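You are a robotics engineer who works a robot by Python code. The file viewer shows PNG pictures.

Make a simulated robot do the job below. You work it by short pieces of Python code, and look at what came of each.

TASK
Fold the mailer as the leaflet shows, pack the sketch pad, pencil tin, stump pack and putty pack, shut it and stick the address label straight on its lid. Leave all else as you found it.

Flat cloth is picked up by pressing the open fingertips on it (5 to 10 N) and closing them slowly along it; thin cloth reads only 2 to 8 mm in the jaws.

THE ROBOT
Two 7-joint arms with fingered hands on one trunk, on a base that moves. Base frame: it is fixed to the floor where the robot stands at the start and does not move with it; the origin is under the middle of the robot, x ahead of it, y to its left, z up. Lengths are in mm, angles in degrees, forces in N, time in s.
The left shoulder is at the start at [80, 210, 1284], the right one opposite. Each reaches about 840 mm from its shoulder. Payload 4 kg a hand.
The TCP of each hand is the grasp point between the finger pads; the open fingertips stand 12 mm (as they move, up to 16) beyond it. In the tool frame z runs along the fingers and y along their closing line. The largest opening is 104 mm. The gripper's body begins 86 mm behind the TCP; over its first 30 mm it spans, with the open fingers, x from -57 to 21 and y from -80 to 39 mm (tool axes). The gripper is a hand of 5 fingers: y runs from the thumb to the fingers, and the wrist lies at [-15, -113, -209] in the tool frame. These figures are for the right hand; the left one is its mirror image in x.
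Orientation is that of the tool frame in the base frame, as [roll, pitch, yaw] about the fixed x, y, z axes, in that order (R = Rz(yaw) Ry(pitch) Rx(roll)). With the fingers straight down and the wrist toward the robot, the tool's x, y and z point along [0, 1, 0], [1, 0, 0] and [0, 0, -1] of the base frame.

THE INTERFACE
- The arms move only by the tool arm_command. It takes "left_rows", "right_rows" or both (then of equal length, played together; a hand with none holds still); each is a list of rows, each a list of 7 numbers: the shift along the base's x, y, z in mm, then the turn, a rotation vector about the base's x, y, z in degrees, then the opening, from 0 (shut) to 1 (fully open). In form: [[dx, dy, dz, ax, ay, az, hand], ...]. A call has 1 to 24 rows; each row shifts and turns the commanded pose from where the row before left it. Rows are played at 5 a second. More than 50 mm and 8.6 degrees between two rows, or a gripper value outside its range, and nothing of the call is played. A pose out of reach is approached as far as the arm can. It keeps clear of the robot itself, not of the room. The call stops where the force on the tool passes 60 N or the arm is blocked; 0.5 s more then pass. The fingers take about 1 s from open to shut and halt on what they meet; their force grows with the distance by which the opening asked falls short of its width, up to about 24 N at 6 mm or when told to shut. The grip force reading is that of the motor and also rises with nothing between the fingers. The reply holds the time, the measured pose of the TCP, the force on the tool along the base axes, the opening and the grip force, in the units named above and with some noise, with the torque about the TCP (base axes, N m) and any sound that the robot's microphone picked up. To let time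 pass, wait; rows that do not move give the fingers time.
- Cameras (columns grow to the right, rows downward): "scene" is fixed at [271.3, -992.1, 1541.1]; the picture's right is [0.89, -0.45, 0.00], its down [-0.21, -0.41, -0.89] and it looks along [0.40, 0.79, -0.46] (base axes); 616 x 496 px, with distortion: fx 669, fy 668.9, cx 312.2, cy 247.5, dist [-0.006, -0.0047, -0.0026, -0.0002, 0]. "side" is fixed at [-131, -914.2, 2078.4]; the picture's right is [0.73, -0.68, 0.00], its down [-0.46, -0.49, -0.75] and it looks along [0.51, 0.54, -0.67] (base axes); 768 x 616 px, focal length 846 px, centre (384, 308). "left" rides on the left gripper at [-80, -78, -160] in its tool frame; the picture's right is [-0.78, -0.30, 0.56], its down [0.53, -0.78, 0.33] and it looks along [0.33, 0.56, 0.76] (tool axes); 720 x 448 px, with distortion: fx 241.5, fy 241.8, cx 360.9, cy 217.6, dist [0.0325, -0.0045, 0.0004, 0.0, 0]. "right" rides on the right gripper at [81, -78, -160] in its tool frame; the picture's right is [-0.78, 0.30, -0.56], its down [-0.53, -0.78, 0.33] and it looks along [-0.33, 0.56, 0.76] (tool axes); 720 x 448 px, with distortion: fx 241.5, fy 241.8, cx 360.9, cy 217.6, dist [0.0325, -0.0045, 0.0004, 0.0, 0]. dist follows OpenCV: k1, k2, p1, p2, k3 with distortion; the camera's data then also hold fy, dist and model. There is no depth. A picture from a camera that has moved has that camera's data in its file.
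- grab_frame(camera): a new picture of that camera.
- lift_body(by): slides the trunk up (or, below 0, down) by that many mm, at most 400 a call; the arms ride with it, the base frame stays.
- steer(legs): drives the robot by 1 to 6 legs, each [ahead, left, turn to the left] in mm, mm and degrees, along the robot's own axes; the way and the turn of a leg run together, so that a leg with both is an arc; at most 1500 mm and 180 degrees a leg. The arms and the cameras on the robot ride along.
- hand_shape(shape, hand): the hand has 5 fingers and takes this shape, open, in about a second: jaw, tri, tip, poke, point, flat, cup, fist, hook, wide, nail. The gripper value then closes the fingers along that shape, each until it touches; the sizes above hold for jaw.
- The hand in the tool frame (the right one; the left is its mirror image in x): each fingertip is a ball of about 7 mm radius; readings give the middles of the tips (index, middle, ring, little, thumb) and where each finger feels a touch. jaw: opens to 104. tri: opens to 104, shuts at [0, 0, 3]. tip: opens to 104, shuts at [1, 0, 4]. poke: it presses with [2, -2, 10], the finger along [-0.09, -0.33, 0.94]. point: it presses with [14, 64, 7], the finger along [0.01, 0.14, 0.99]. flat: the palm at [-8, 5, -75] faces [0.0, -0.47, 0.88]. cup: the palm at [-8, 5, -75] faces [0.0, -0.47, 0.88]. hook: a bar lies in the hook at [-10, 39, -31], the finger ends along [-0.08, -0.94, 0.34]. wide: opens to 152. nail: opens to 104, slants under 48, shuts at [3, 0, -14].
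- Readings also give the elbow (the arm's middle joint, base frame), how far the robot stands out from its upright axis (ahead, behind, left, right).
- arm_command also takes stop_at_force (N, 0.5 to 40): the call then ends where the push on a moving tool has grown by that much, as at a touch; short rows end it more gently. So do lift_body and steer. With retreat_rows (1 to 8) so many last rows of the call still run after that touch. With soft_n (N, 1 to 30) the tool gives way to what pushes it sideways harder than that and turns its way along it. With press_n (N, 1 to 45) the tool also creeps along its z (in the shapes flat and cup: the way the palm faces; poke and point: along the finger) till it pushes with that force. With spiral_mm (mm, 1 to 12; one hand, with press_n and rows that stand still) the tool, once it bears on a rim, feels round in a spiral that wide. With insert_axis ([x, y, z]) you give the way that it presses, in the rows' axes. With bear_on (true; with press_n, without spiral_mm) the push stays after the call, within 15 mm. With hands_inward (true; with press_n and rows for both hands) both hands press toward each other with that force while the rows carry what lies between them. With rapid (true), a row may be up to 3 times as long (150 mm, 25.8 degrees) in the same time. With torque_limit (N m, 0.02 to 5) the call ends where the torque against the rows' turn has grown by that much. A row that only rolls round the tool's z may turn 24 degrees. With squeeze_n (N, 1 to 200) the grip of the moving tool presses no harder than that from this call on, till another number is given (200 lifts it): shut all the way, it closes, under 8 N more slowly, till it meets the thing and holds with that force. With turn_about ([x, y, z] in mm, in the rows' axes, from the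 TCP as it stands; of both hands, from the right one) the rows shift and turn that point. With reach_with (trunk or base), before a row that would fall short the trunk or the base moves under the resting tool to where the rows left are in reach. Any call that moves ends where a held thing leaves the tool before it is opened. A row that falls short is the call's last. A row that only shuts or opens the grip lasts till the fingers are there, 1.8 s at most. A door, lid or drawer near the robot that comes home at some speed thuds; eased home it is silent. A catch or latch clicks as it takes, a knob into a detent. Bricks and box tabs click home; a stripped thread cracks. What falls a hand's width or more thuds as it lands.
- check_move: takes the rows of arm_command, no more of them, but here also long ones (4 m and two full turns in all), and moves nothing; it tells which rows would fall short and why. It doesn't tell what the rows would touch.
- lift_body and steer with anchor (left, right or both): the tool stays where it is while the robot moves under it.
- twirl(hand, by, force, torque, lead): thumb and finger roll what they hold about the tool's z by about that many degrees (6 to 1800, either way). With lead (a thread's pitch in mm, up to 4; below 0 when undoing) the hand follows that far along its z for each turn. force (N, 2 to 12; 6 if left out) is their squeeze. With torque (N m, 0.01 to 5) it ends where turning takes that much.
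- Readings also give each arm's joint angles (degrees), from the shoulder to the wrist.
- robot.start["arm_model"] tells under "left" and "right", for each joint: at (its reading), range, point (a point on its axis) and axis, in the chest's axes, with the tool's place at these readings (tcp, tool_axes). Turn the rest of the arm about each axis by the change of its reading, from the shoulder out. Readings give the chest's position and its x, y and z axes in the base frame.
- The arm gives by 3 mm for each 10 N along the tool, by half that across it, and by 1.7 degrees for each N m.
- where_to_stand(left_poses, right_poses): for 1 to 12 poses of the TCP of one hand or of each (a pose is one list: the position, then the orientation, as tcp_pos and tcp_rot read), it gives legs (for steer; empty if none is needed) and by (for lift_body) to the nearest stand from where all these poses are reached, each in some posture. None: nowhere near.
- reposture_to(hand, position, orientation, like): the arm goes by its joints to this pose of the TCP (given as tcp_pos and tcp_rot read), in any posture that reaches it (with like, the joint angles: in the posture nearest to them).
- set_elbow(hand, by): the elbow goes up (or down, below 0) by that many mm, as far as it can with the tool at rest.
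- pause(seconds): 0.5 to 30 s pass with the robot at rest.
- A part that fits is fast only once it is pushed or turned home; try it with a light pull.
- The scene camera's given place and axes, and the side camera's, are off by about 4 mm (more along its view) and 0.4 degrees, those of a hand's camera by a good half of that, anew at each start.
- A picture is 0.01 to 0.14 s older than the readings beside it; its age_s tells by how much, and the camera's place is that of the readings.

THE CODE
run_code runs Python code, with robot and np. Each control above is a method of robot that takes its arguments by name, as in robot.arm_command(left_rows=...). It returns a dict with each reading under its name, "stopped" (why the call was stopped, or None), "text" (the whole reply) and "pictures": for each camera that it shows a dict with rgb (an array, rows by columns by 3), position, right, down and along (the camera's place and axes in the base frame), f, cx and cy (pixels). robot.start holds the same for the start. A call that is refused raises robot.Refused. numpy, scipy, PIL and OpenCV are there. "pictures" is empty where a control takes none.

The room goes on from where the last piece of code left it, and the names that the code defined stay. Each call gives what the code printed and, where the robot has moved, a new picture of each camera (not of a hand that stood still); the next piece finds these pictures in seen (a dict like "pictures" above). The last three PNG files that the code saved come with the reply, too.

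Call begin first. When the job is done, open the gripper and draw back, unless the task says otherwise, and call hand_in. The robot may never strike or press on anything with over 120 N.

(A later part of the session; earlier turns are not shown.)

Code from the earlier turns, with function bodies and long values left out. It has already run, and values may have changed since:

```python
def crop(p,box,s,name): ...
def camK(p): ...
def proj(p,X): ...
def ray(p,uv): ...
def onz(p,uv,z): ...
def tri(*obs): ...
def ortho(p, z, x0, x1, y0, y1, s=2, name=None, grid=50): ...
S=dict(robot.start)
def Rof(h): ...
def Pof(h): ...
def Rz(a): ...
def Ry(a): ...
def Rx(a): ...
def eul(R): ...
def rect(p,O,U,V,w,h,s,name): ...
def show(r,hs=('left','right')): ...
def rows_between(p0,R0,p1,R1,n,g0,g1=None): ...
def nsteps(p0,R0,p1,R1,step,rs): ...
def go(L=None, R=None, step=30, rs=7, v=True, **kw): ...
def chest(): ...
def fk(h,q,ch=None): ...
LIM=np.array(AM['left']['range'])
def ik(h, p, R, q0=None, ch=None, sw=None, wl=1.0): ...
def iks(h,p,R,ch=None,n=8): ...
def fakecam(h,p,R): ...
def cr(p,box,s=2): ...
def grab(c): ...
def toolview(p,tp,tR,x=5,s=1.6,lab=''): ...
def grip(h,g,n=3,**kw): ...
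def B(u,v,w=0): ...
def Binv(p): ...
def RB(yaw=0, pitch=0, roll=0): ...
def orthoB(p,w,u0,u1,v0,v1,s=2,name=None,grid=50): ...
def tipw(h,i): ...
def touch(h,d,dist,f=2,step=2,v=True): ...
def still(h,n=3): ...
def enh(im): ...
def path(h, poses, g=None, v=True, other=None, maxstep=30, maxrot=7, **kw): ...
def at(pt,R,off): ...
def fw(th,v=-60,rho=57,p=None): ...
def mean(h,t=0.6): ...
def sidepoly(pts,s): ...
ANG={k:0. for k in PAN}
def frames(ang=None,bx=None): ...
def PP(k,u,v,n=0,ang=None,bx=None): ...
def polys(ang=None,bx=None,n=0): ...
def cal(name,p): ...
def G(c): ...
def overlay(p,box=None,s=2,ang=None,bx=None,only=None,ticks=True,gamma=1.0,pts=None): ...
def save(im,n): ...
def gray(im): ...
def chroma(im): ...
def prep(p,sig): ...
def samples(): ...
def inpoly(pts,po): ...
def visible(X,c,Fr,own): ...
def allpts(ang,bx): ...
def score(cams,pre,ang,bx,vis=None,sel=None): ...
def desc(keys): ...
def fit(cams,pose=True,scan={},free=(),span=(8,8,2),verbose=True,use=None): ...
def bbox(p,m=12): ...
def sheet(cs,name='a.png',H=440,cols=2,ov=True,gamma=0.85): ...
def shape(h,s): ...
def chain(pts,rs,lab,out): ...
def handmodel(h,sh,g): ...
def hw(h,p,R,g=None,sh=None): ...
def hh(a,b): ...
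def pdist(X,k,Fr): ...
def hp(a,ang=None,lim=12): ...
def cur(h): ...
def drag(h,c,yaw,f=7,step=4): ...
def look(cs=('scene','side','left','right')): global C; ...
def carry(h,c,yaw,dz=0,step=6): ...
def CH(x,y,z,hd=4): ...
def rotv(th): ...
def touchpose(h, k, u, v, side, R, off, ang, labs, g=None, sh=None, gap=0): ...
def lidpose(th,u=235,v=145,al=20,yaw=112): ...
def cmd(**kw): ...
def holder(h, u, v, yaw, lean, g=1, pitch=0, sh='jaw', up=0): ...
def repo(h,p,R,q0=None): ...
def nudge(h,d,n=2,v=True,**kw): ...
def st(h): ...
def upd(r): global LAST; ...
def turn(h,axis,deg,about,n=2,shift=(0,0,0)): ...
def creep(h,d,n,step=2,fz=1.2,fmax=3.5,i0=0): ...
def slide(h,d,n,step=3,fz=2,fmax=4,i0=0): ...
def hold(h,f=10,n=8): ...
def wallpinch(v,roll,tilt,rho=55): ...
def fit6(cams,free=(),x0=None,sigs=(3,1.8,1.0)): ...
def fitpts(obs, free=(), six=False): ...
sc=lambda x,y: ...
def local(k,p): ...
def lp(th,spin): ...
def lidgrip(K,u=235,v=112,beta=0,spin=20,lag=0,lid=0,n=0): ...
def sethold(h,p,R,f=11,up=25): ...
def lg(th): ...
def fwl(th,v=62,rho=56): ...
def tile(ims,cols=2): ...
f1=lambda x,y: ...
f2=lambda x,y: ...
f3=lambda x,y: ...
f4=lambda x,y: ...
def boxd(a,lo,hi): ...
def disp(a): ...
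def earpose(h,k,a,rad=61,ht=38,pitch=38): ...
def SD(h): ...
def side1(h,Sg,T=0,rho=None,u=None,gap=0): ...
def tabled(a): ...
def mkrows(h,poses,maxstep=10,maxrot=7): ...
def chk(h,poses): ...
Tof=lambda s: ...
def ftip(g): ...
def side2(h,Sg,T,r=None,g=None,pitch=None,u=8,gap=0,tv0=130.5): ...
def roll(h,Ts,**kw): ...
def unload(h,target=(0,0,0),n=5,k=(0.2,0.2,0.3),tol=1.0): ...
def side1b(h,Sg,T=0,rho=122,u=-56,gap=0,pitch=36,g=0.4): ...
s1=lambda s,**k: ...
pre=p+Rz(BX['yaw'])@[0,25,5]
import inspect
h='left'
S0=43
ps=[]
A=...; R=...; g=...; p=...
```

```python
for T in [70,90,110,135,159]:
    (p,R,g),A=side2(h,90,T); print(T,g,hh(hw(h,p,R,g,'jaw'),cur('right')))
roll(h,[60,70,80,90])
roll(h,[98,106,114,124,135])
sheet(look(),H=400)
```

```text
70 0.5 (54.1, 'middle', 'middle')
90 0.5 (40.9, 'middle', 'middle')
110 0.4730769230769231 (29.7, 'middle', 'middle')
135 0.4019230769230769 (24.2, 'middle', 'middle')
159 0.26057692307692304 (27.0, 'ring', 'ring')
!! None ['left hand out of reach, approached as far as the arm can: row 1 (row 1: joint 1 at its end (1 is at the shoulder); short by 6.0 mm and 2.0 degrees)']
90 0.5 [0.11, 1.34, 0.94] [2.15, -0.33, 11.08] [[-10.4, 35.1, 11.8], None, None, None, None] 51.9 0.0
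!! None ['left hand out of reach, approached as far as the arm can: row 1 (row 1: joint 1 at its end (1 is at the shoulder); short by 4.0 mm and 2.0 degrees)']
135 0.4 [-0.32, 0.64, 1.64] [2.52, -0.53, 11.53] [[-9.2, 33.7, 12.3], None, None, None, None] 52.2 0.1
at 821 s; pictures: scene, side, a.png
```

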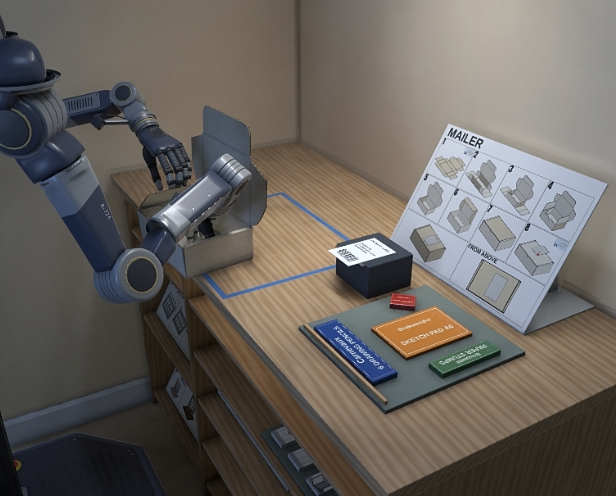

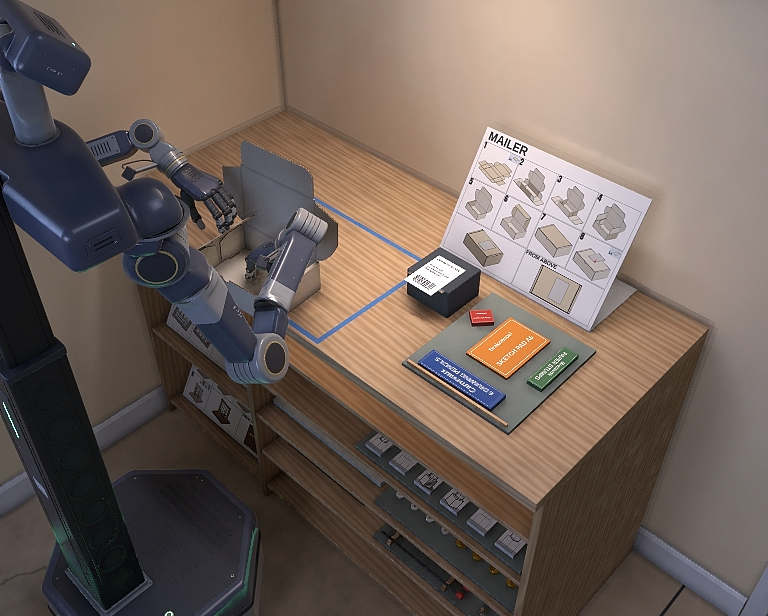

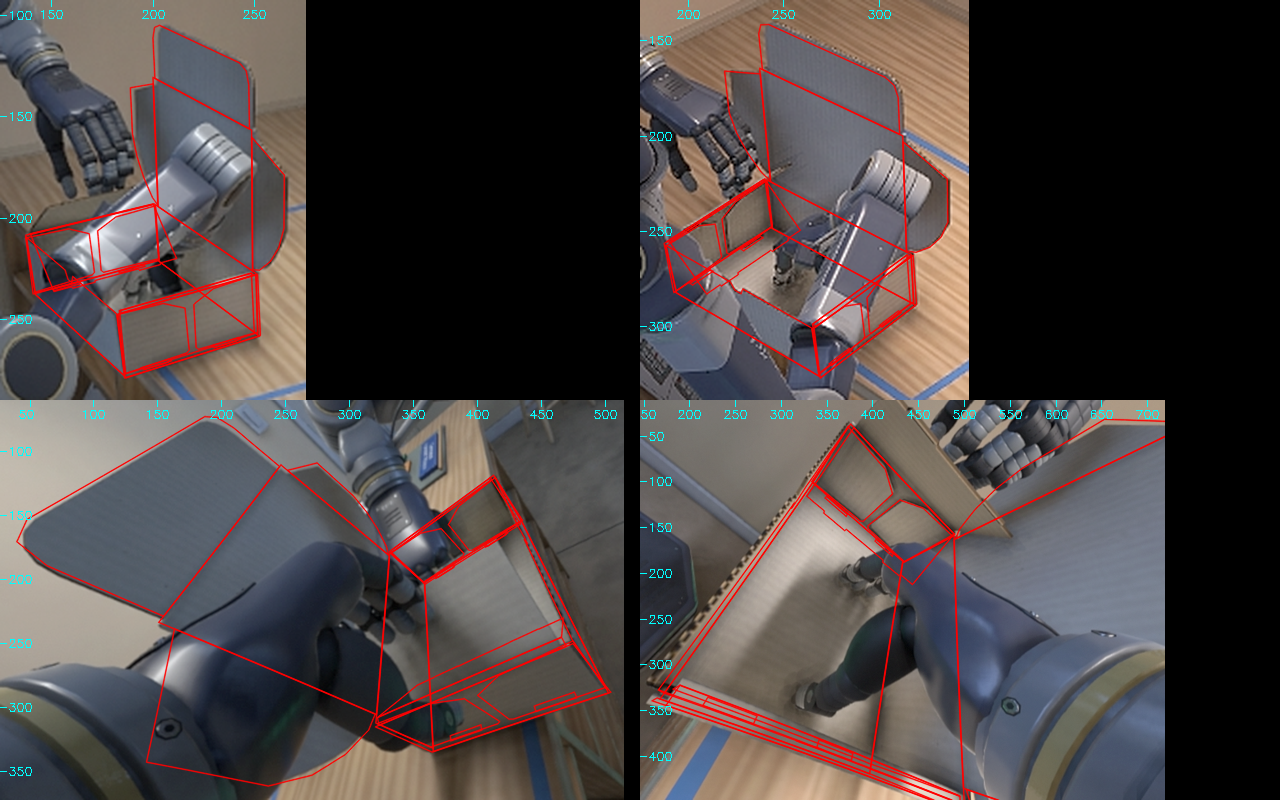

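```python
(p,R,g),A=side2(h,90,50); ANG.update(A)
st('left'); print(S['left_elbow'] if 'left_elbow' in S else [k for k in S])
print([ (j['range']) for j in robot.start['arm_model']['left']['joints']] if 'joints' in robot.start['arm_model']['left'] else robot.start['arm_model']['left'].keys())
print(LAST['text'])
```

```text
left [632.3 457.9 963.6] [163.1, -0.1, 14.2] F [-0.32, 0.64, 1.64] touch [[-9.2, 33.7, 12.3], None, None, None, None] tips [-4.3, 32.8, 4.7] [-0.1, -33.4, 3.1] q [-106.4, -49.9, 91.4, 108.1, 92.9, -66.9, -53.2]
[351.5, 769.8, 1056.6]
dict_keys(['at', 'range', 'point', 'axis', 'slides', 'tcp', 'tool_axes'])
clock: 820.6
left_tcp_pos: [632.3, 457.9, 963.6]
left_tcp_rot: [163.1, -0.1, 14.2]
left_force: [0.8, 0.2, 1.8]
left_mean force: [-0.32, 0.64, 1.64]
left_torque: [-0.03, -0.01, -0.02]
left_gripper_width: 52.2
left_gripper_force: 0.1
left_shape: jaw
left_fingertips: [[-4.3, 32.8, 4.7], [11.0, 32.9, 3.9], [27.3, 32.5, 0.6], [42.7, 35.1, -12.4], [-0.1, -33.4, 3.1]]
left_touch: [[-9.2, 33.7, 12.3], -, -, -, -]
left_joint angles: [-106.4, -49.9, 91.4, 108.1, 92.9, -66.9, -53.2]
left_elbow: [351.5, 769.8, 1056.6]
right_tcp_pos: [662.7, 307.6, 863.1]
right_tcp_rot: [178.6, 0.6, -171.7]
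right_force: [2.6, -0.4, 11.5]
right_mean force: [2.52, -0.53, 11.53]
right_still pressing with: 11
right_torque: [0.26, -0.03, -0.14]
right_gripper_width: 92.1
right_gripper_force: 0.0
right_shape: jaw
right_fingertips: [[5.4, 57.9, 3.2], [-10.9, 59.1, 3.7], [-27.9, 58.6, 1.0], [-42.7, 57.1, -19.0], [1.6, -56.7, 1.2]]
right_touch: [-, [-8.2, 61.5, 11.4], -, -, [5.3, -62.5, 8.2]]
right_joint angles: [32.3, 28.8, -56.6, 88.4, 59.6, -87.7, -65.0]
right_elbow: [444.5, 45.5, 980.6]
trunk travel left (down, up): [-624.0, 216.0]
robot x, y, heading: [245.3, 327.2, 2.7]
stands out: [488.0, 270.0, 513.0, 365.0]
chest position: [248.6, 330.0, 1248.3]
chest axes: [[0.9988, 0.0481, -0.0014], [-0.0481, 0.9988, -0.0005], [0.0014, 0.0006, 1.0]]
at 821 s; pictures: none, as the robot has not moved
```

```python
print(LIM)
for T in [50,90,135,159]:
    (p,R,g),A=side2(h,90,T); print(T,ik(h,p,R)); print('   ',iks(h,p,R))
print(fk(h,S['left_joint angles'],chest())[2])
```

```text
[[-107.  107.]
 [ -66.  124.]
 [-147.  147.]
 [   2.  147.]
 [-164.  164.]
 [-115.  115.]
 [-172.  172.]]
50 (array([-107. ,  -44.4,   95.7,  107.8,   89.1,  -72.6,  -53.3]), 0.0, 0.0, array([ 348.,  750., 1032.]))
    [(array([ 67.6,  30.3, -69.4, 107.8,  78.8, -86.9, -54.8]), 0.0, 28.1, array([347., 687., 986.])), (array([  61. ,   95.4, -121.5,  107.8,  -23. ,   26.9,   90.1]), 0.0, 25.5, array([ 432.,  818., 1287.])), (array([  67.6,   30.3,  -69.4,  107.8, -101.2,   86.9,  125.1]), 0.0, 28.1, array([347., 687., 986.])), (array([-107. ,  -44.4,   95.7,  107.8,   89.1,  -72.6,  -53.3]), 0.0, 0.0, array([ 348.,  750., 1032.]))]
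90 (array([-107. ,  -43.1,   90. ,  110.4,   78.8,  -71.1,  -52.8]), 28.2, 0.0, array([ 347.,  747., 1029.]))
    [(array([ 55. ,  36.5, -70. , 104.4,  71.6, -87.7, -50.3]), 0.0, 27.3, array([ 392.,  700., 1003.])), (array([  49.4,   96.1, -120.4,  104.4,  -46.7,   29. ,  115.2]), 0.0, 26.6, array([ 484.,  789., 1290.])), (array([  55.1,   36.4,  -70. ,  104.4, -108.4,   87.7,  129.7]), 0.0, 27.3, array([ 392.,  700., 1003.]))]
135 (array([-107. ,  -33.1,   90. ,  110.2,   63.1,  -77.5,  -53.5]), 34.1, 0.0, array([337., 707., 997.]))
    [(array([ 52.1,  36.2, -73.8, 102.4,  63.2, -87.4, -48.2]), 0.0, 27.6, array([ 399.,  696., 1003.])), (array([  43.8,   93. , -121.8,  102.4,  -65.5,   30.2,  133. ]), 0.0, 25.2, array([ 509.,  773., 1274.])), (array([  52.1,   36.2,  -73.8,  102.4, -116.8,   87.4,  131.8]), 0.0, 27.6, array([ 399.,  696., 1003.]))]
159 (array([-107. ,  -31.9,   90. ,  107.9,   62. ,  -78.2,  -55.6]), 29.0, 0.0, array([335., 702., 993.]))
    [(array([ 54.3,  33.7, -74.8, 101.1,  61.6, -87.1, -51.6]), 0.0, 27.9, array([387., 690., 996.])), (array([  45.7,   88.9, -121.6,  101.1,  -69.4,   31.5,  132.6]), 0.0, 25.4, array([ 502.,  780., 1253.])), (array([  54.4,   33.7,  -74.8,  101.1, -118.5,   87.1,  128.3]), 0.0, 27.9, array([387., 690., 996.]))]
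[[ 315.49526     543.69358    1318.2871    ]
 [ 315.57351534  543.69636506 1248.28699719]
 [ 331.88518707  610.5008696  1190.2160031 ]
 [ 350.33056639  770.81787483 1054.47145504]
 [ 424.40042769  715.78554739 1087.6165543 ]
 [ 602.06239273  625.87922306 1132.24719625]
 [ 616.1888416   571.04835813 1091.0549452 ]]
at 821 s; pictures: none, as the robot has not moved
```

```python
pf=B(-40,200,260); Rf=RB(-75,15)
qa=ik(h,pf,Rf); qb=ik(h,pf,Rf,[60,30,-70,105,75,-87,-50]); print(pf,qa,qb)
for t in np.linspace(0,1,9):
    q=qa[0]*(1-t)+qb[0]*t; pp,RR,pts=fk(h,q,chest()); print(round(t,2),pp.round(0),pts[3].round(0),pts[5].round(0),pts[6].round(0))
```

```text
[ 588.04772824  535.13090977 1110.        ] (array([-101.3,  -57.8,  122.7,  120. ,  105.6,  -89.4,  -31.8]), 0.0, 5.7, array([ 336.,  791., 1079.])) (array([ 77. ,  55.7, -54.9, 120. , 104.1, -91.9, -31.2]), 0.0, 23.1, array([ 342.,  784., 1070.]))
0.0 [ 584.  535. 1110.] [ 336.  791. 1079.] [ 533.  691. 1283.] [ 555.  641. 1239.]
0.12 [ 535.  525. 1041.] [ 248.  737. 1028.] [ 506.  715. 1181.] [ 524.  658. 1146.]
0.25 [ 514.  472. 1032.] [211. 654. 989.] [ 483.  696. 1110.] [ 502.  631. 1092.]
0.38 [ 531.  424. 1073.] [231. 576. 962.] [ 492.  659. 1087.] [ 513.  592. 1088.]
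0.5 [ 561.  405. 1138.] [292. 536. 949.] [ 522.  639. 1112.] [ 542.  574. 1127.]
0.62 [ 580.  409. 1192.] [365. 550. 952.] [ 548.  645. 1170.] [ 564.  578. 1186.]
0.75 [ 591.  426. 1208.] [412. 616. 973.] [ 554.  660. 1234.] [ 569.  592. 1237.]
0.88 [ 598.  463. 1177.] [ 407.  706. 1013.] [ 545.  673. 1277.] [ 566.  609. 1258.]
1.0 [ 584.  535. 1110.] [ 342.  784. 1070.] [ 533.  691. 1283.] [ 555.  641. 1240.]
at 821 s; pictures: none, as the robot has not moved
```

```python
ps=[]
for s_,T in [(90,40),(88,30),(78,30),(66,30)]:
    (p,R,g),A=side2(h,s_,T,g=0.5); ps.append((p,R,g))
(p,R,g),A=side2(h,58,30,g=0.5,gap=12); ps.append((p,R,g))
path(h,ps,maxstep=10)
print(mean(h),LAST.get('left_touch'))
Rf=RB(-55,30)
for pf in ([600,640,1080],[640,620,1060],[620,600,1050]):
    pf=np.array(pf,float)
    qa=ik(h,pf,Rf); qb=ik(h,pf,Rf,[60,30,-70,105,75,-87,-50]); print(pf,qa,qb)
    for t in np.linspace(0,1,7):
        q=qa[0]*(1-t)+qb[0]*t; pp,RR,pts=fk(h,q,chest()); print(round(t,2),pp.round(0),pts[3].round(0),pts[5].round(0))
sheet(look(),H=400)
```

```text
L p=[611.0, 555.8, 960.0] rot=[147.5, 0.0, 31.1] F=[0.1, -0.2, -0.2] w=52.2 g=0.0
t=826.2 stopped=None right_still pressing with: 11 | right_touch: [-, [-8.8, 60.9, 11.0], -, -, [4.9, -61.9, 8.0]] | left joints allow a turn about the tool's z of: [80.0, -140.0]
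[-0.03, -0.02, 0.03] None
[ 600.  640. 1080.] (array([-77.1, -40.9, 120.1, 112.3, 104.2, -88.5, -49.1]), 0.0, 25.1, array([ 248.,  720., 1015.])) (array([  87.3,   30.4,  -37.8,  112.3,   95.1, -102.1,  -46.8]), 0.0, 12.9, array([303., 681., 982.]))
0.0 [ 596.  640. 1080.] [ 248.  720. 1015.] [ 468.  798. 1204.]
0.17 [ 555.  603. 1013.] [202. 634. 986.] [ 432.  783. 1110.]
0.33 [ 562.  552. 1013.] [219. 557. 965.] [ 432.  746. 1061.]
0.5 [ 597.  532. 1055.] [275. 524. 952.] [ 463.  729. 1065.]
0.67 [ 623.  547. 1101.] [331. 547. 949.] [ 490.  745. 1111.]
0.83 [ 626.  585. 1114.] [347. 612. 958.] [ 490.  773. 1168.]
1.0 [ 596.  640. 1080.] [303. 681. 982.] [ 468.  798. 1205.]
[ 640.  620. 1060.] (array([-84.2, -38.8, 117.6, 110.1,  97.6, -82.5, -49.5]), 0.0, 22.8, array([ 271.,  719., 1009.])) (array([ 82.7,  29.2, -43. , 110.1,  89.1, -94.5, -48.8]), 0.0, 20.5, array([312., 677., 980.]))
0.0 [ 636.  620. 1060.] [ 271.  719. 1009.] [ 508.  778. 1184.]
0.17 [588. 584. 987.] [217. 642. 983.] [ 470.  762. 1093.]
0.33 [590. 529. 986.] [225. 566. 963.] [ 467.  724. 1047.]
0.5 [ 626.  504. 1032.] [275. 529. 951.] [ 497.  703. 1055.]
0.67 [ 656.  518. 1082.] [330. 547. 949.] [ 526.  717. 1101.]
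0.83 [ 663.  559. 1097.] [350. 608. 958.] [ 529.  747. 1155.]
1.0 [ 636.  620. 1060.] [312. 677. 980.] [ 508.  778. 1185.]
[ 620.  600. 1050.] (array([-78.7, -32.5, 114.6, 115.6,  94.2, -85.5, -49.4]), 0.0, 28.3, array([260., 687., 991.])) (array([ 84.5,  21.9, -42.1, 115.6,  86. , -98.5, -49.4]), 0.0, 16.5, array([307., 641., 965.]))
0.0 [ 616.  600. 1050.] [260. 688. 991.] [ 488.  758. 1175.]
0.17 [580. 567. 999.] [221. 619. 974.] [ 461.  743. 1107.]
0.33 [ 583.  525. 1002.] [231. 557. 961.] [ 460.  716. 1074.]
0.5 [ 610.  507. 1036.] [273. 526. 952.] [ 480.  703. 1080.]
0.67 [ 634.  519. 1071.] [317. 540. 949.] [ 500.  713. 1113.]
0.83 [ 639.  553. 1080.] [334. 587. 952.] [ 503.  735. 1152.]
1.0 [ 616.  600. 1050.] [307. 641. 965.] [ 488.  758. 1175.]
at 828 s; pictures: scene, left, side, a.png
```

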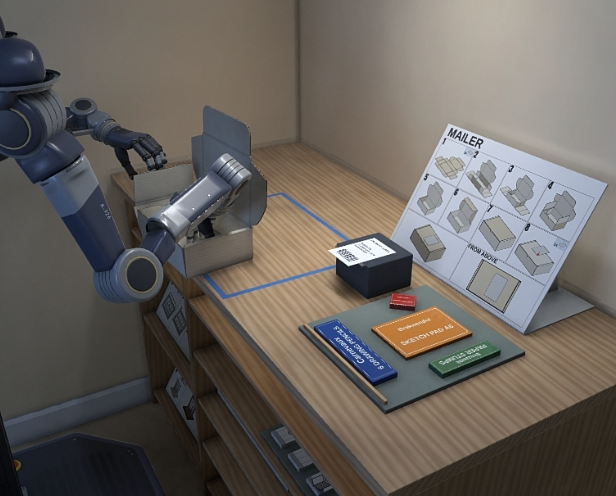

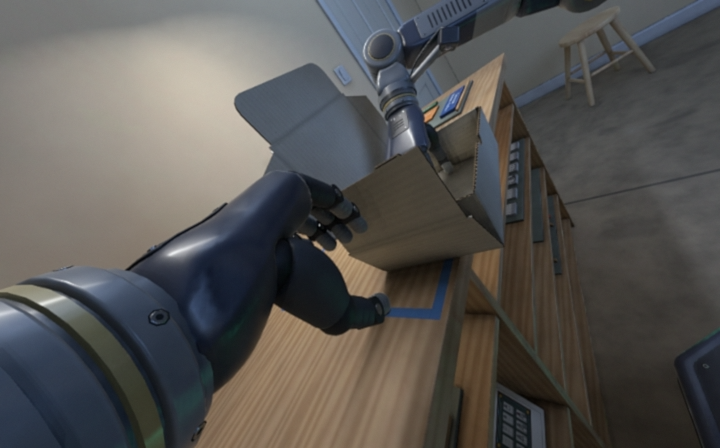

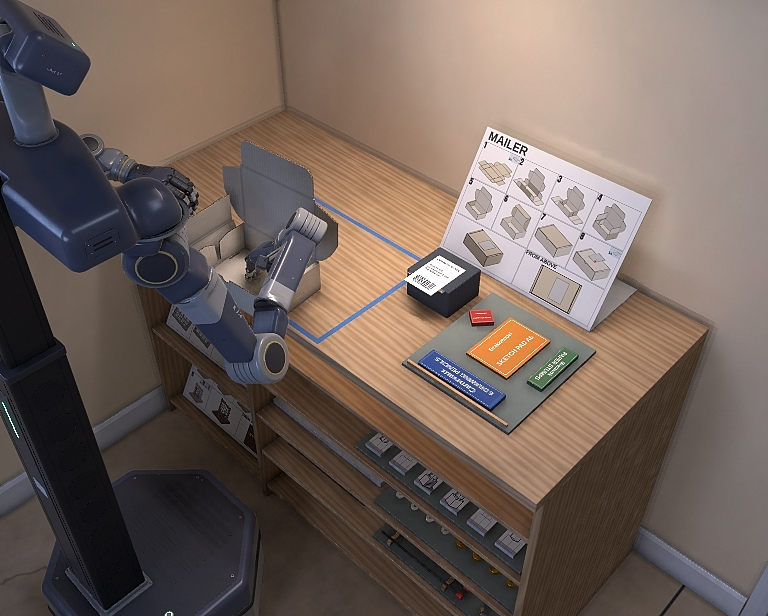

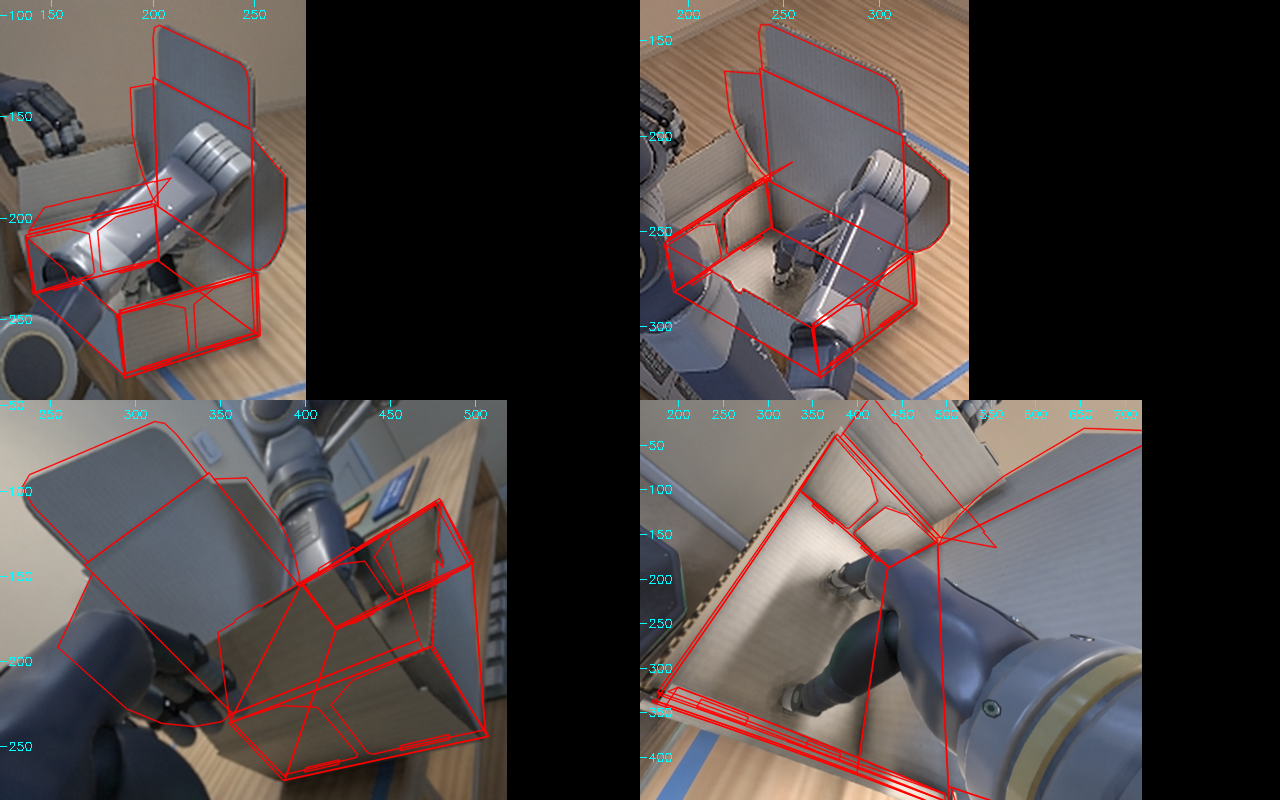

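```python
back=(p.copy(),R.copy())
pf=np.array([600,610,1100.]); Rf=RB(-55,35)
qa=ik(h,pf,Rf); qb=ik(h,pf,Rf,[60,30,-70,105,75,-87,-50]); print(qa,qb)
go(L=(pf,Rf,0.5)); st('left')
qa=np.array(S['left_joint angles'])
mz=1e9
for t in np.linspace(0,1,7):
    q=qa*(1-t)+qb[0]*t; pp,RR,pts=fk(h,q,chest()); print(round(t,2),pp.round(0),pts[3].round(0),pts[5].round(0)); mz=min(mz,pp[2])
if mz>1035: repo(h,pf,Rf,qb[0])
print(fit(look(('scene','side','right')),pose=False,free=['SL','PL']) if False else '')
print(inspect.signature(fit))
```

```text
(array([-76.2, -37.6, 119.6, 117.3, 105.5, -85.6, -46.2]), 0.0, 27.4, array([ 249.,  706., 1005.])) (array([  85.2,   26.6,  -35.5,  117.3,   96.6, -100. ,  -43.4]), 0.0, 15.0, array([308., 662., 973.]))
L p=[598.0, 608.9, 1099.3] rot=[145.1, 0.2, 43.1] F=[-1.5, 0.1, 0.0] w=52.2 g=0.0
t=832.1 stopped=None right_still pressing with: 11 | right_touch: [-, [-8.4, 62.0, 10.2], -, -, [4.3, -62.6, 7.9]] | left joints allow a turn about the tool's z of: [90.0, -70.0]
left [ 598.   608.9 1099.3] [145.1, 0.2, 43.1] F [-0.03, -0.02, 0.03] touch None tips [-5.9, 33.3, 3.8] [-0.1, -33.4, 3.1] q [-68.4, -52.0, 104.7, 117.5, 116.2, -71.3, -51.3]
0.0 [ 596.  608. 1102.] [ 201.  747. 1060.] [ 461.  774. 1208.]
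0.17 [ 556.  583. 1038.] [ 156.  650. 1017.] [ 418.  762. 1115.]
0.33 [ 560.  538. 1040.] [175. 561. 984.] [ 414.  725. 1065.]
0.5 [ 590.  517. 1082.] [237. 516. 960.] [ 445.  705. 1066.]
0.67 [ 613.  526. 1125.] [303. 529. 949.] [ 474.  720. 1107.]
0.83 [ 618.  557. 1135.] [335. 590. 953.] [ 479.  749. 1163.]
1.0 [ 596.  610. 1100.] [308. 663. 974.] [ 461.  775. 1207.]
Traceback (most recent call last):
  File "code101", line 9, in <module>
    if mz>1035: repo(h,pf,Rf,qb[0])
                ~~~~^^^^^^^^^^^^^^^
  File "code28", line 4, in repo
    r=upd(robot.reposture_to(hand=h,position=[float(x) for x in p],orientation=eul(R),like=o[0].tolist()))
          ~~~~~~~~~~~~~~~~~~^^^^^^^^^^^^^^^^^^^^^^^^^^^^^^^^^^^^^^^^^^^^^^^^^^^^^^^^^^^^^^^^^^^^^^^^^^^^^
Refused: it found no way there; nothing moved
at 832 s; pictures: scene, left, side
```

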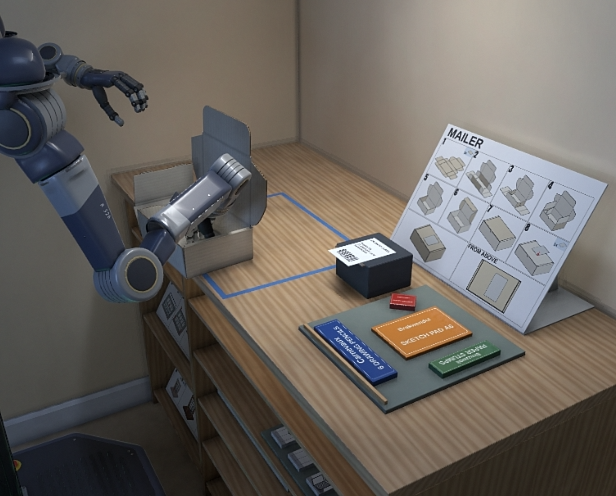

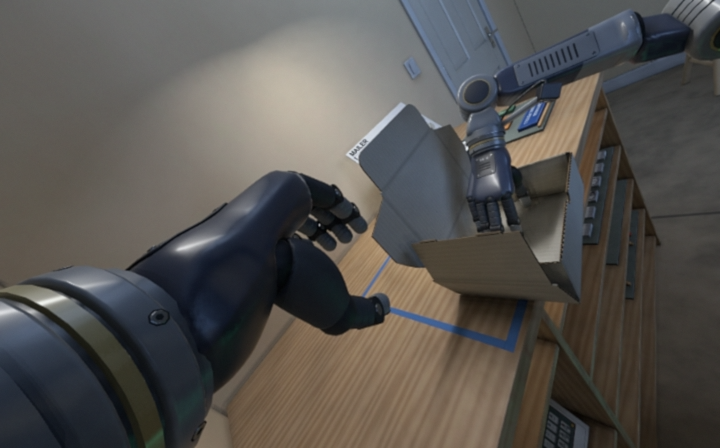

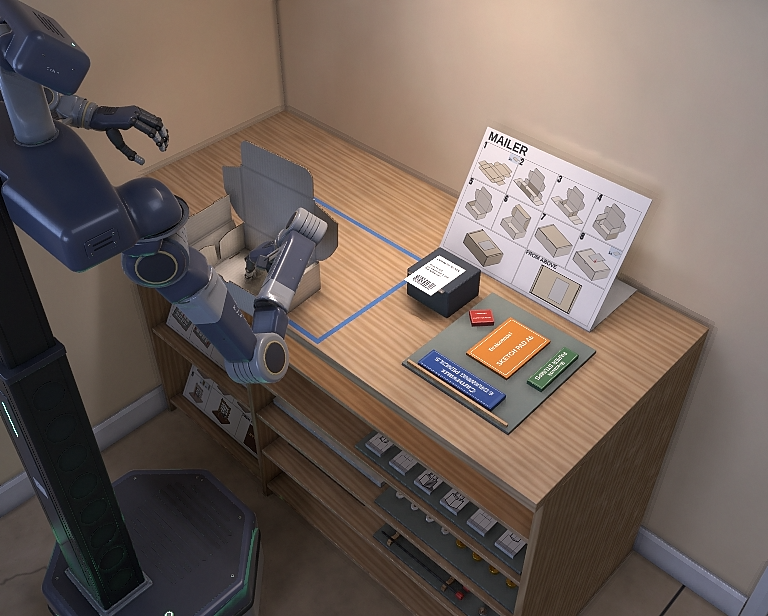

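```python
r=upd(robot.set_elbow(hand='left',by=-100)); print(r['stopped'],S['left_elbow'],S['left_joint angles'],Pof(h))
qb=ik(h,pf,Rf,[60,15,-50,115,85,-95,-45],sw=290); print(qb)
qa=np.array(S['left_joint angles'])
for t in np.linspace(0,1,7):
    q=qa*(1-t)+qb[0]*t; pp,RR,pts=fk(h,q,chest()); print(round(t,2),pp.round(0),pts[3].round(0),pts[5].round(0))
try:
    r=upd(robot.reposture_to(hand=h,position=pf.tolist(),orientation=eul(Rf),like=qb[0].tolist())); print(r['stopped'],S['left_elbow'],S['left_joint angles'],Pof(h))
except Exception as e: print(e)
st('right')
```

```text
None [301.2, 667.8, 976.6] [-91.7, -27.9, 140.5, 117.5, 98.1, -98.1, -43.1] [ 599.2  608.3 1101.1]
(array([  84.2,   26.2,  -34.1,  117.2,   96.3, -100.7,  -43.5]), 0.0, 14.3, array([310., 660., 973.]))
0.0 [ 596.  607. 1102.] [300. 669. 977.] [ 462.  774. 1208.]
0.17 [ 566.  584. 1049.] [254. 610. 963.] [ 441.  764. 1141.]
0.33 [ 569.  549. 1047.] [259. 552. 954.] [ 440.  742. 1102.]
0.5 [ 593.  534. 1081.] [299. 526. 950.] [ 459.  730. 1103.]
0.67 [ 613.  544. 1119.] [341. 547. 950.] [ 476.  739. 1137.]
0.83 [ 617.  572. 1131.] [351. 602. 957.] [ 477.  758. 1181.]
1.0 [ 596.  610. 1100.] [310. 660. 973.] [ 461.  775. 1206.]
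it found no way there; nothing moved
right [662.6 307.6 864.1] [178.5, 0.5, -171.8] F [1.14, -0.68, 12.33] touch [None, [-7.3, 61.8, 12.2], None, None, [3.6, -61.7, 7.6]] tips [5.4, 57.9, 3.2] [0.2, -55.9, 1.2] q [32.2, 28.7, -56.6, 88.3, 59.6, -87.6, -64.9]
at 836 s; pictures: scene, side
```

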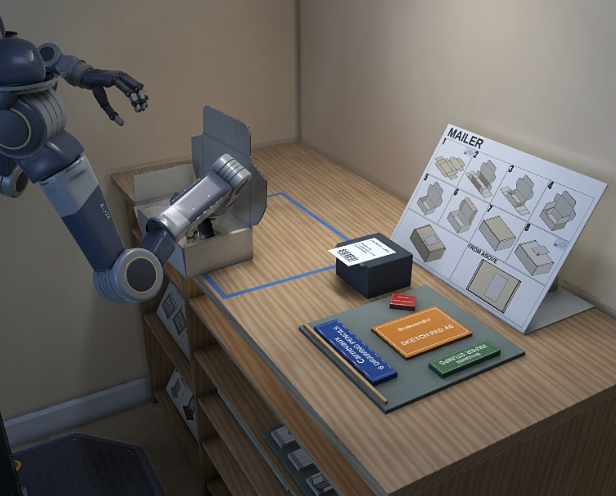

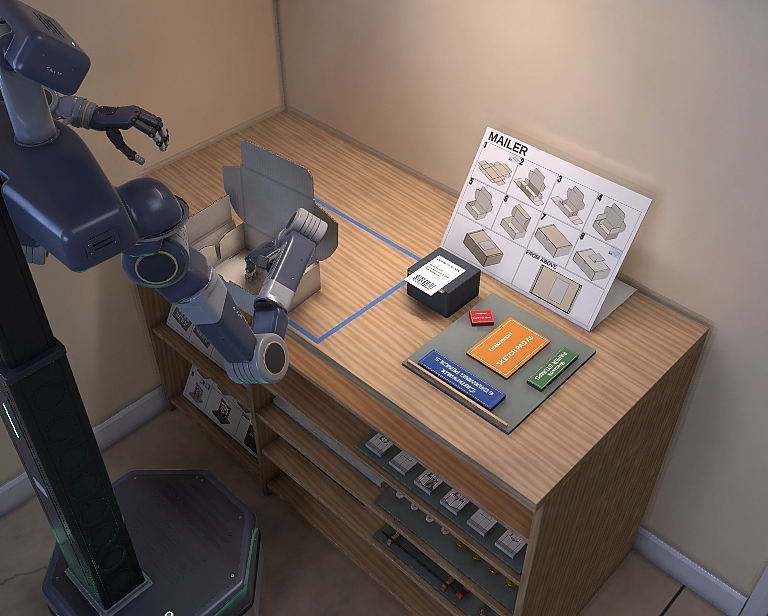

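```python
qa=np.array(S['left_joint angles'])
best=[]
for p2 in ([660,600,1130],[680,620,1150],[640,590,1150],[700,600,1100]):
  for R2 in (RB(-45,45),RB(-55,40)):
    qb=ik(h,np.array(p2,float),R2,[60,15,-50,115,85,-95,-45],sw=270)
    tr=np.array([fk(h,qa*(1-t)+qb[0]*t,chest())[0] for t in np.linspace(0,1,11)])
    print(p2,qb,tr.min(0).round(0),tr.max(0).round(0)); best.append((p2,R2,qb))
p2,R2,qb=best[0]
try:
    r=upd(robot.reposture_to(hand=h,position=[float(x) for x in p2],orientation=eul(R2),like=qb[0].tolist())); print(r['stopped'],S['left_elbow'],S['left_joint angles'],Pof(h))
except Exception as e: print(e)
```

```text
[660, 600, 1130] (array([ 69.8,  21.1, -24.8, 118.9,  87.4, -86.9, -41.1]), 0.0, 28.1, array([335., 632., 963.])) [ 575.  540. 1040.] [ 658.  607. 1139.]
[660, 600, 1130] (array([ 71.4,  31.9, -31.1, 111.2,  94.6, -90.4, -41.6]), 0.0, 24.6, array([345., 684., 986.])) [ 576.  524. 1047.] [ 663.  607. 1160.]
[680, 620, 1150] (array([ 60.8,  27.8, -15.7, 113.6,  86.6, -88.3, -38.9]), 0.0, 26.7, array([365., 655., 975.])) [ 579.  543. 1042.] [ 677.  620. 1157.]
[680, 620, 1150] (array([ 65.2,  37.8, -24.8, 105.2,  94.6, -91.5, -40.6]), 0.0, 23.5, array([ 371.,  703., 1002.])) [ 580.  526. 1047.] [ 681.  620. 1174.]
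[640, 590, 1150] (array([ 74.3,  22.8, -27.1, 123.8,  90. , -87.4, -35.4]), 0.0, 23.2, array([329., 642., 966.])) [ 573.  537. 1050.] [ 641.  607. 1162.]
[640, 590, 1150] (array([ 74.2,  33.5, -31.6, 116. ,  97.3, -90.6, -36.2]), 0.0, 24.4, array([339., 692., 990.])) [ 575.  524. 1053.] [ 645.  607. 1182.]
[700, 600, 1100] (array([ 53. ,  18.8, -12.7, 111.8,  80.8, -85.4, -48.4]), 0.0, 29.6, array([356., 609., 959.])) [ 581.  541. 1026.] [ 696.  607. 1102.]
[700, 600, 1100] (array([ 60.5,  29.4, -24.8, 104. ,  87.9, -89.4, -48.4]), 0.0, 25.6, array([367., 663., 979.])) [ 581.  522. 1031.] [ 697.  607. 1119.]
None [344.1, 626.4, 961.1] [66.4, 21.1, -21.2, 118.8, 86.9, -87.9, -40.7] [ 660.7  599.9 1129.7]
at 844 s; pictures: scene, left, side
```

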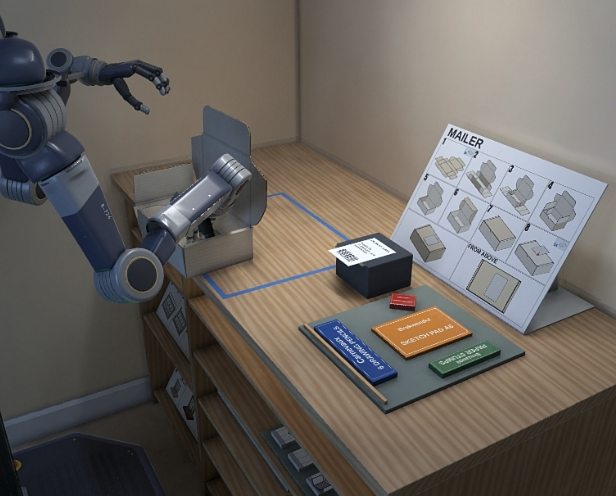

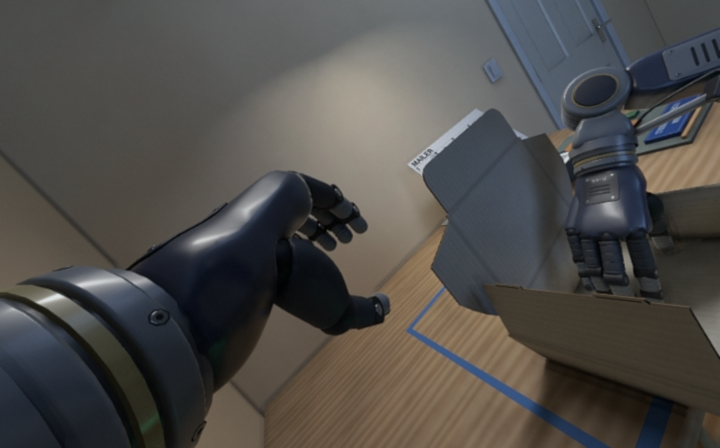

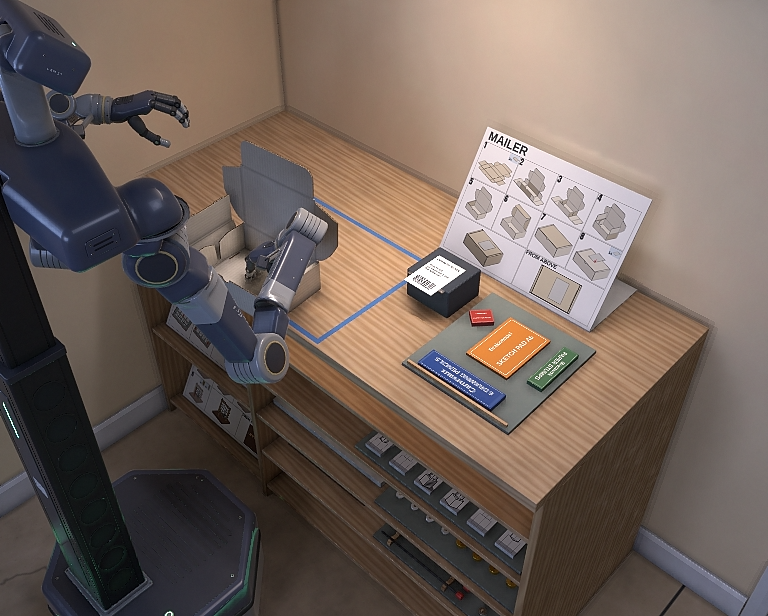

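```python
go(L=(back[0]+[0,10,60],back[1],0.5),v=False); st('left')
go(L=(back[0],back[1],0.5),step=15,v=False); st('left')
ps=[]
for s_,T in [(66,26),(74,26),(82,28),(88,30),(90,40),(90,50)]:
    (p,R,g),A=side2(h,s_,T,g=0.5); ps.append((p,R,g))
if S['left_joint angles'][0]>0:
    path(h,ps,maxstep=6); ANG.update(A); print(mean(h)); st('left'); st('right')
sheet(look(),H=400)
```

```text
left [ 612.   564.4 1020.3] [147.3, -0.2, 31.0] F [-0.03, -0.02, 0.03] touch None tips [-5.9, 33.3, 3.8] [-0.1, -33.4, 3.1] q [66.4, 14.4, -26.0, 110.6, 84.5, -108.0, -60.6]
left [611.5 555.7 956.4] [147.3, -0.3, 31.0] F [-0.03, -0.02, 0.03] touch None tips [-5.9, 33.3, 3.8] [-0.1, -33.4, 3.1] q [66.8, 5.5, -26.1, 105.8, 76.8, -107.2, -74.1]
L p=[633.0, 458.3, 966.8] rot=[162.9, 0.4, 14.2] F=[0.2, 1.2, 1.0] w=51.9 g=0.0
t=856.0 stopped=None left_touch: [[-9.4, 34.3, 12.7], -, -, -, -] | right_still pressing with: 11 | right_touch: [-, [-7.2, 62.0, 11.1], -, -, [3.5, -61.9, 7.7]] | left joints allow a turn about the tool's z of: [160.0, -120.0]
[-0.08, 1.47, 0.6]
left [633.2 458.1 966.8] [162.9, 0.4, 14.2] F [-0.08, 1.47, 0.6] touch [[-10.2, 35.0, 11.3], None, None, None, None] tips [-5.7, 33.0, 4.8] [-0.1, -33.4, 3.1] q [50.1, 19.5, -43.8, 107.7, 69.1, -99.6, -58.0]
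right [662.1 307.  862.8] [178.7, 0.6, -171.5] F [1.02, 0.33, 11.09] touch [None, [-8.2, 62.3, 10.4], None, None, [4.3, -61.9, 8.2]] tips [5.4, 57.9, 3.2] [1.9, -56.2, 0.7] q [32.1, 28.8, -56.6, 88.1, 59.6, -87.6, -65.2]
at 857 s; pictures: scene, left, side, a.png
```

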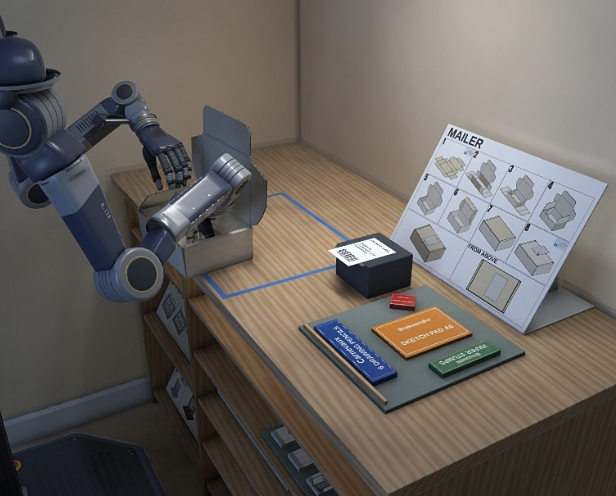

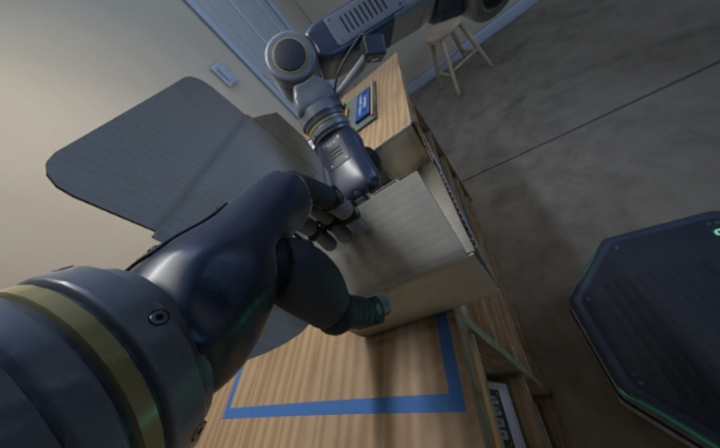

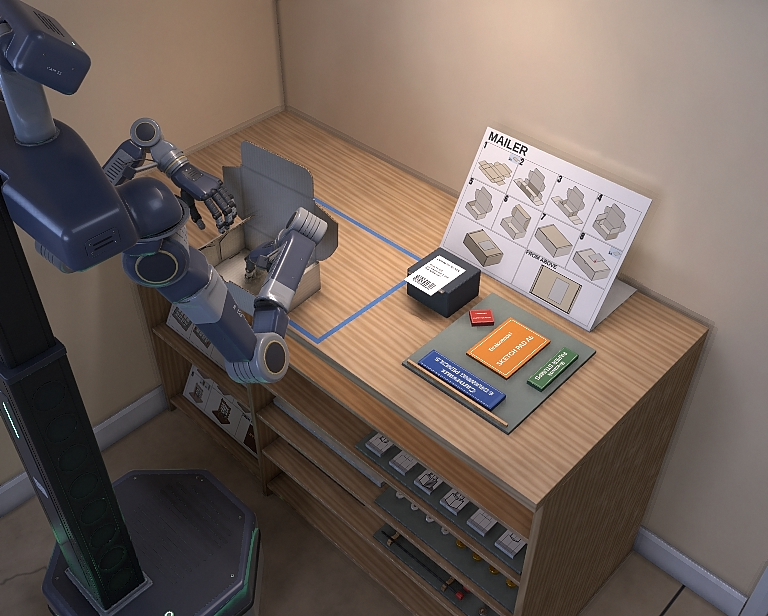

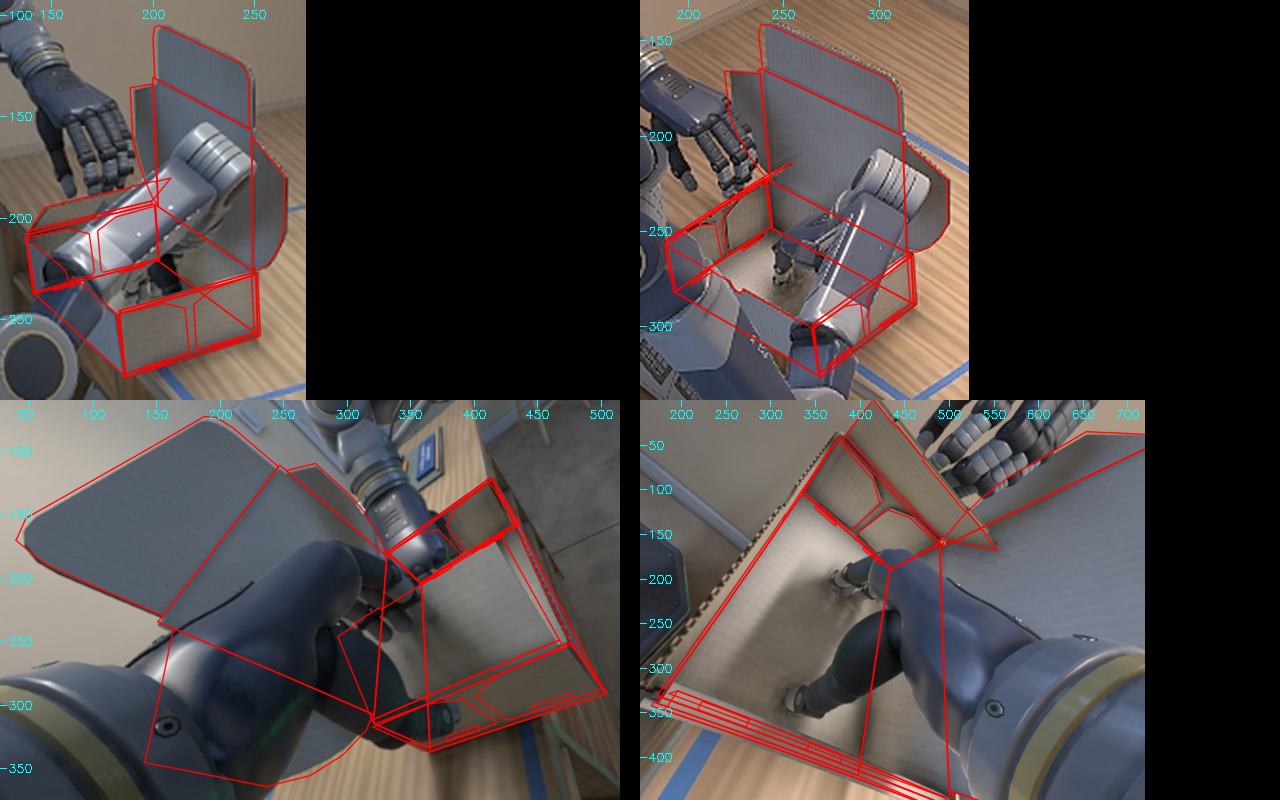

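```python
r=roll(h,[60,70,80,90])
if not r['stopped'] and 'out of reach' not in r['text']: roll(h,[98,106,114,124,135])
st('left')
sheet(look(),H=400)
```

```text
90 0.5 [0.87, -0.01, 2.13] [1.59, 0.45, 11.27] [None, [9.4, 31.7, 12.3], None, None, None] 51.6 0.1
135 0.4 [-0.67, 0.38, 3.14] [1.36, 0.14, 11.63] [[-5.8, 22.7, 8.8], [12.8, 26.2, 12.0], [30.6, 21.0, 7.4], None, [0.4, -18.8, 4.3]] 38.4 0.1
left [640.  444.  903.2] [-176.8, -0.2, 8.1] F [-0.67, 0.38, 3.14] touch [[-5.8, 22.7, 8.8], [12.8, 26.2, 12.0], [30.6, 21.0, 7.4], None, [0.4, -18.8, 4.3]] tips [-5.8, 27.0, 4.5] [0.5, -27.2, 2.9] q [40.3, 24.8, -53.4, 102.0, 52.3, -98.1, -55.2]
at 868 s; pictures: scene, left, side, a.png
```

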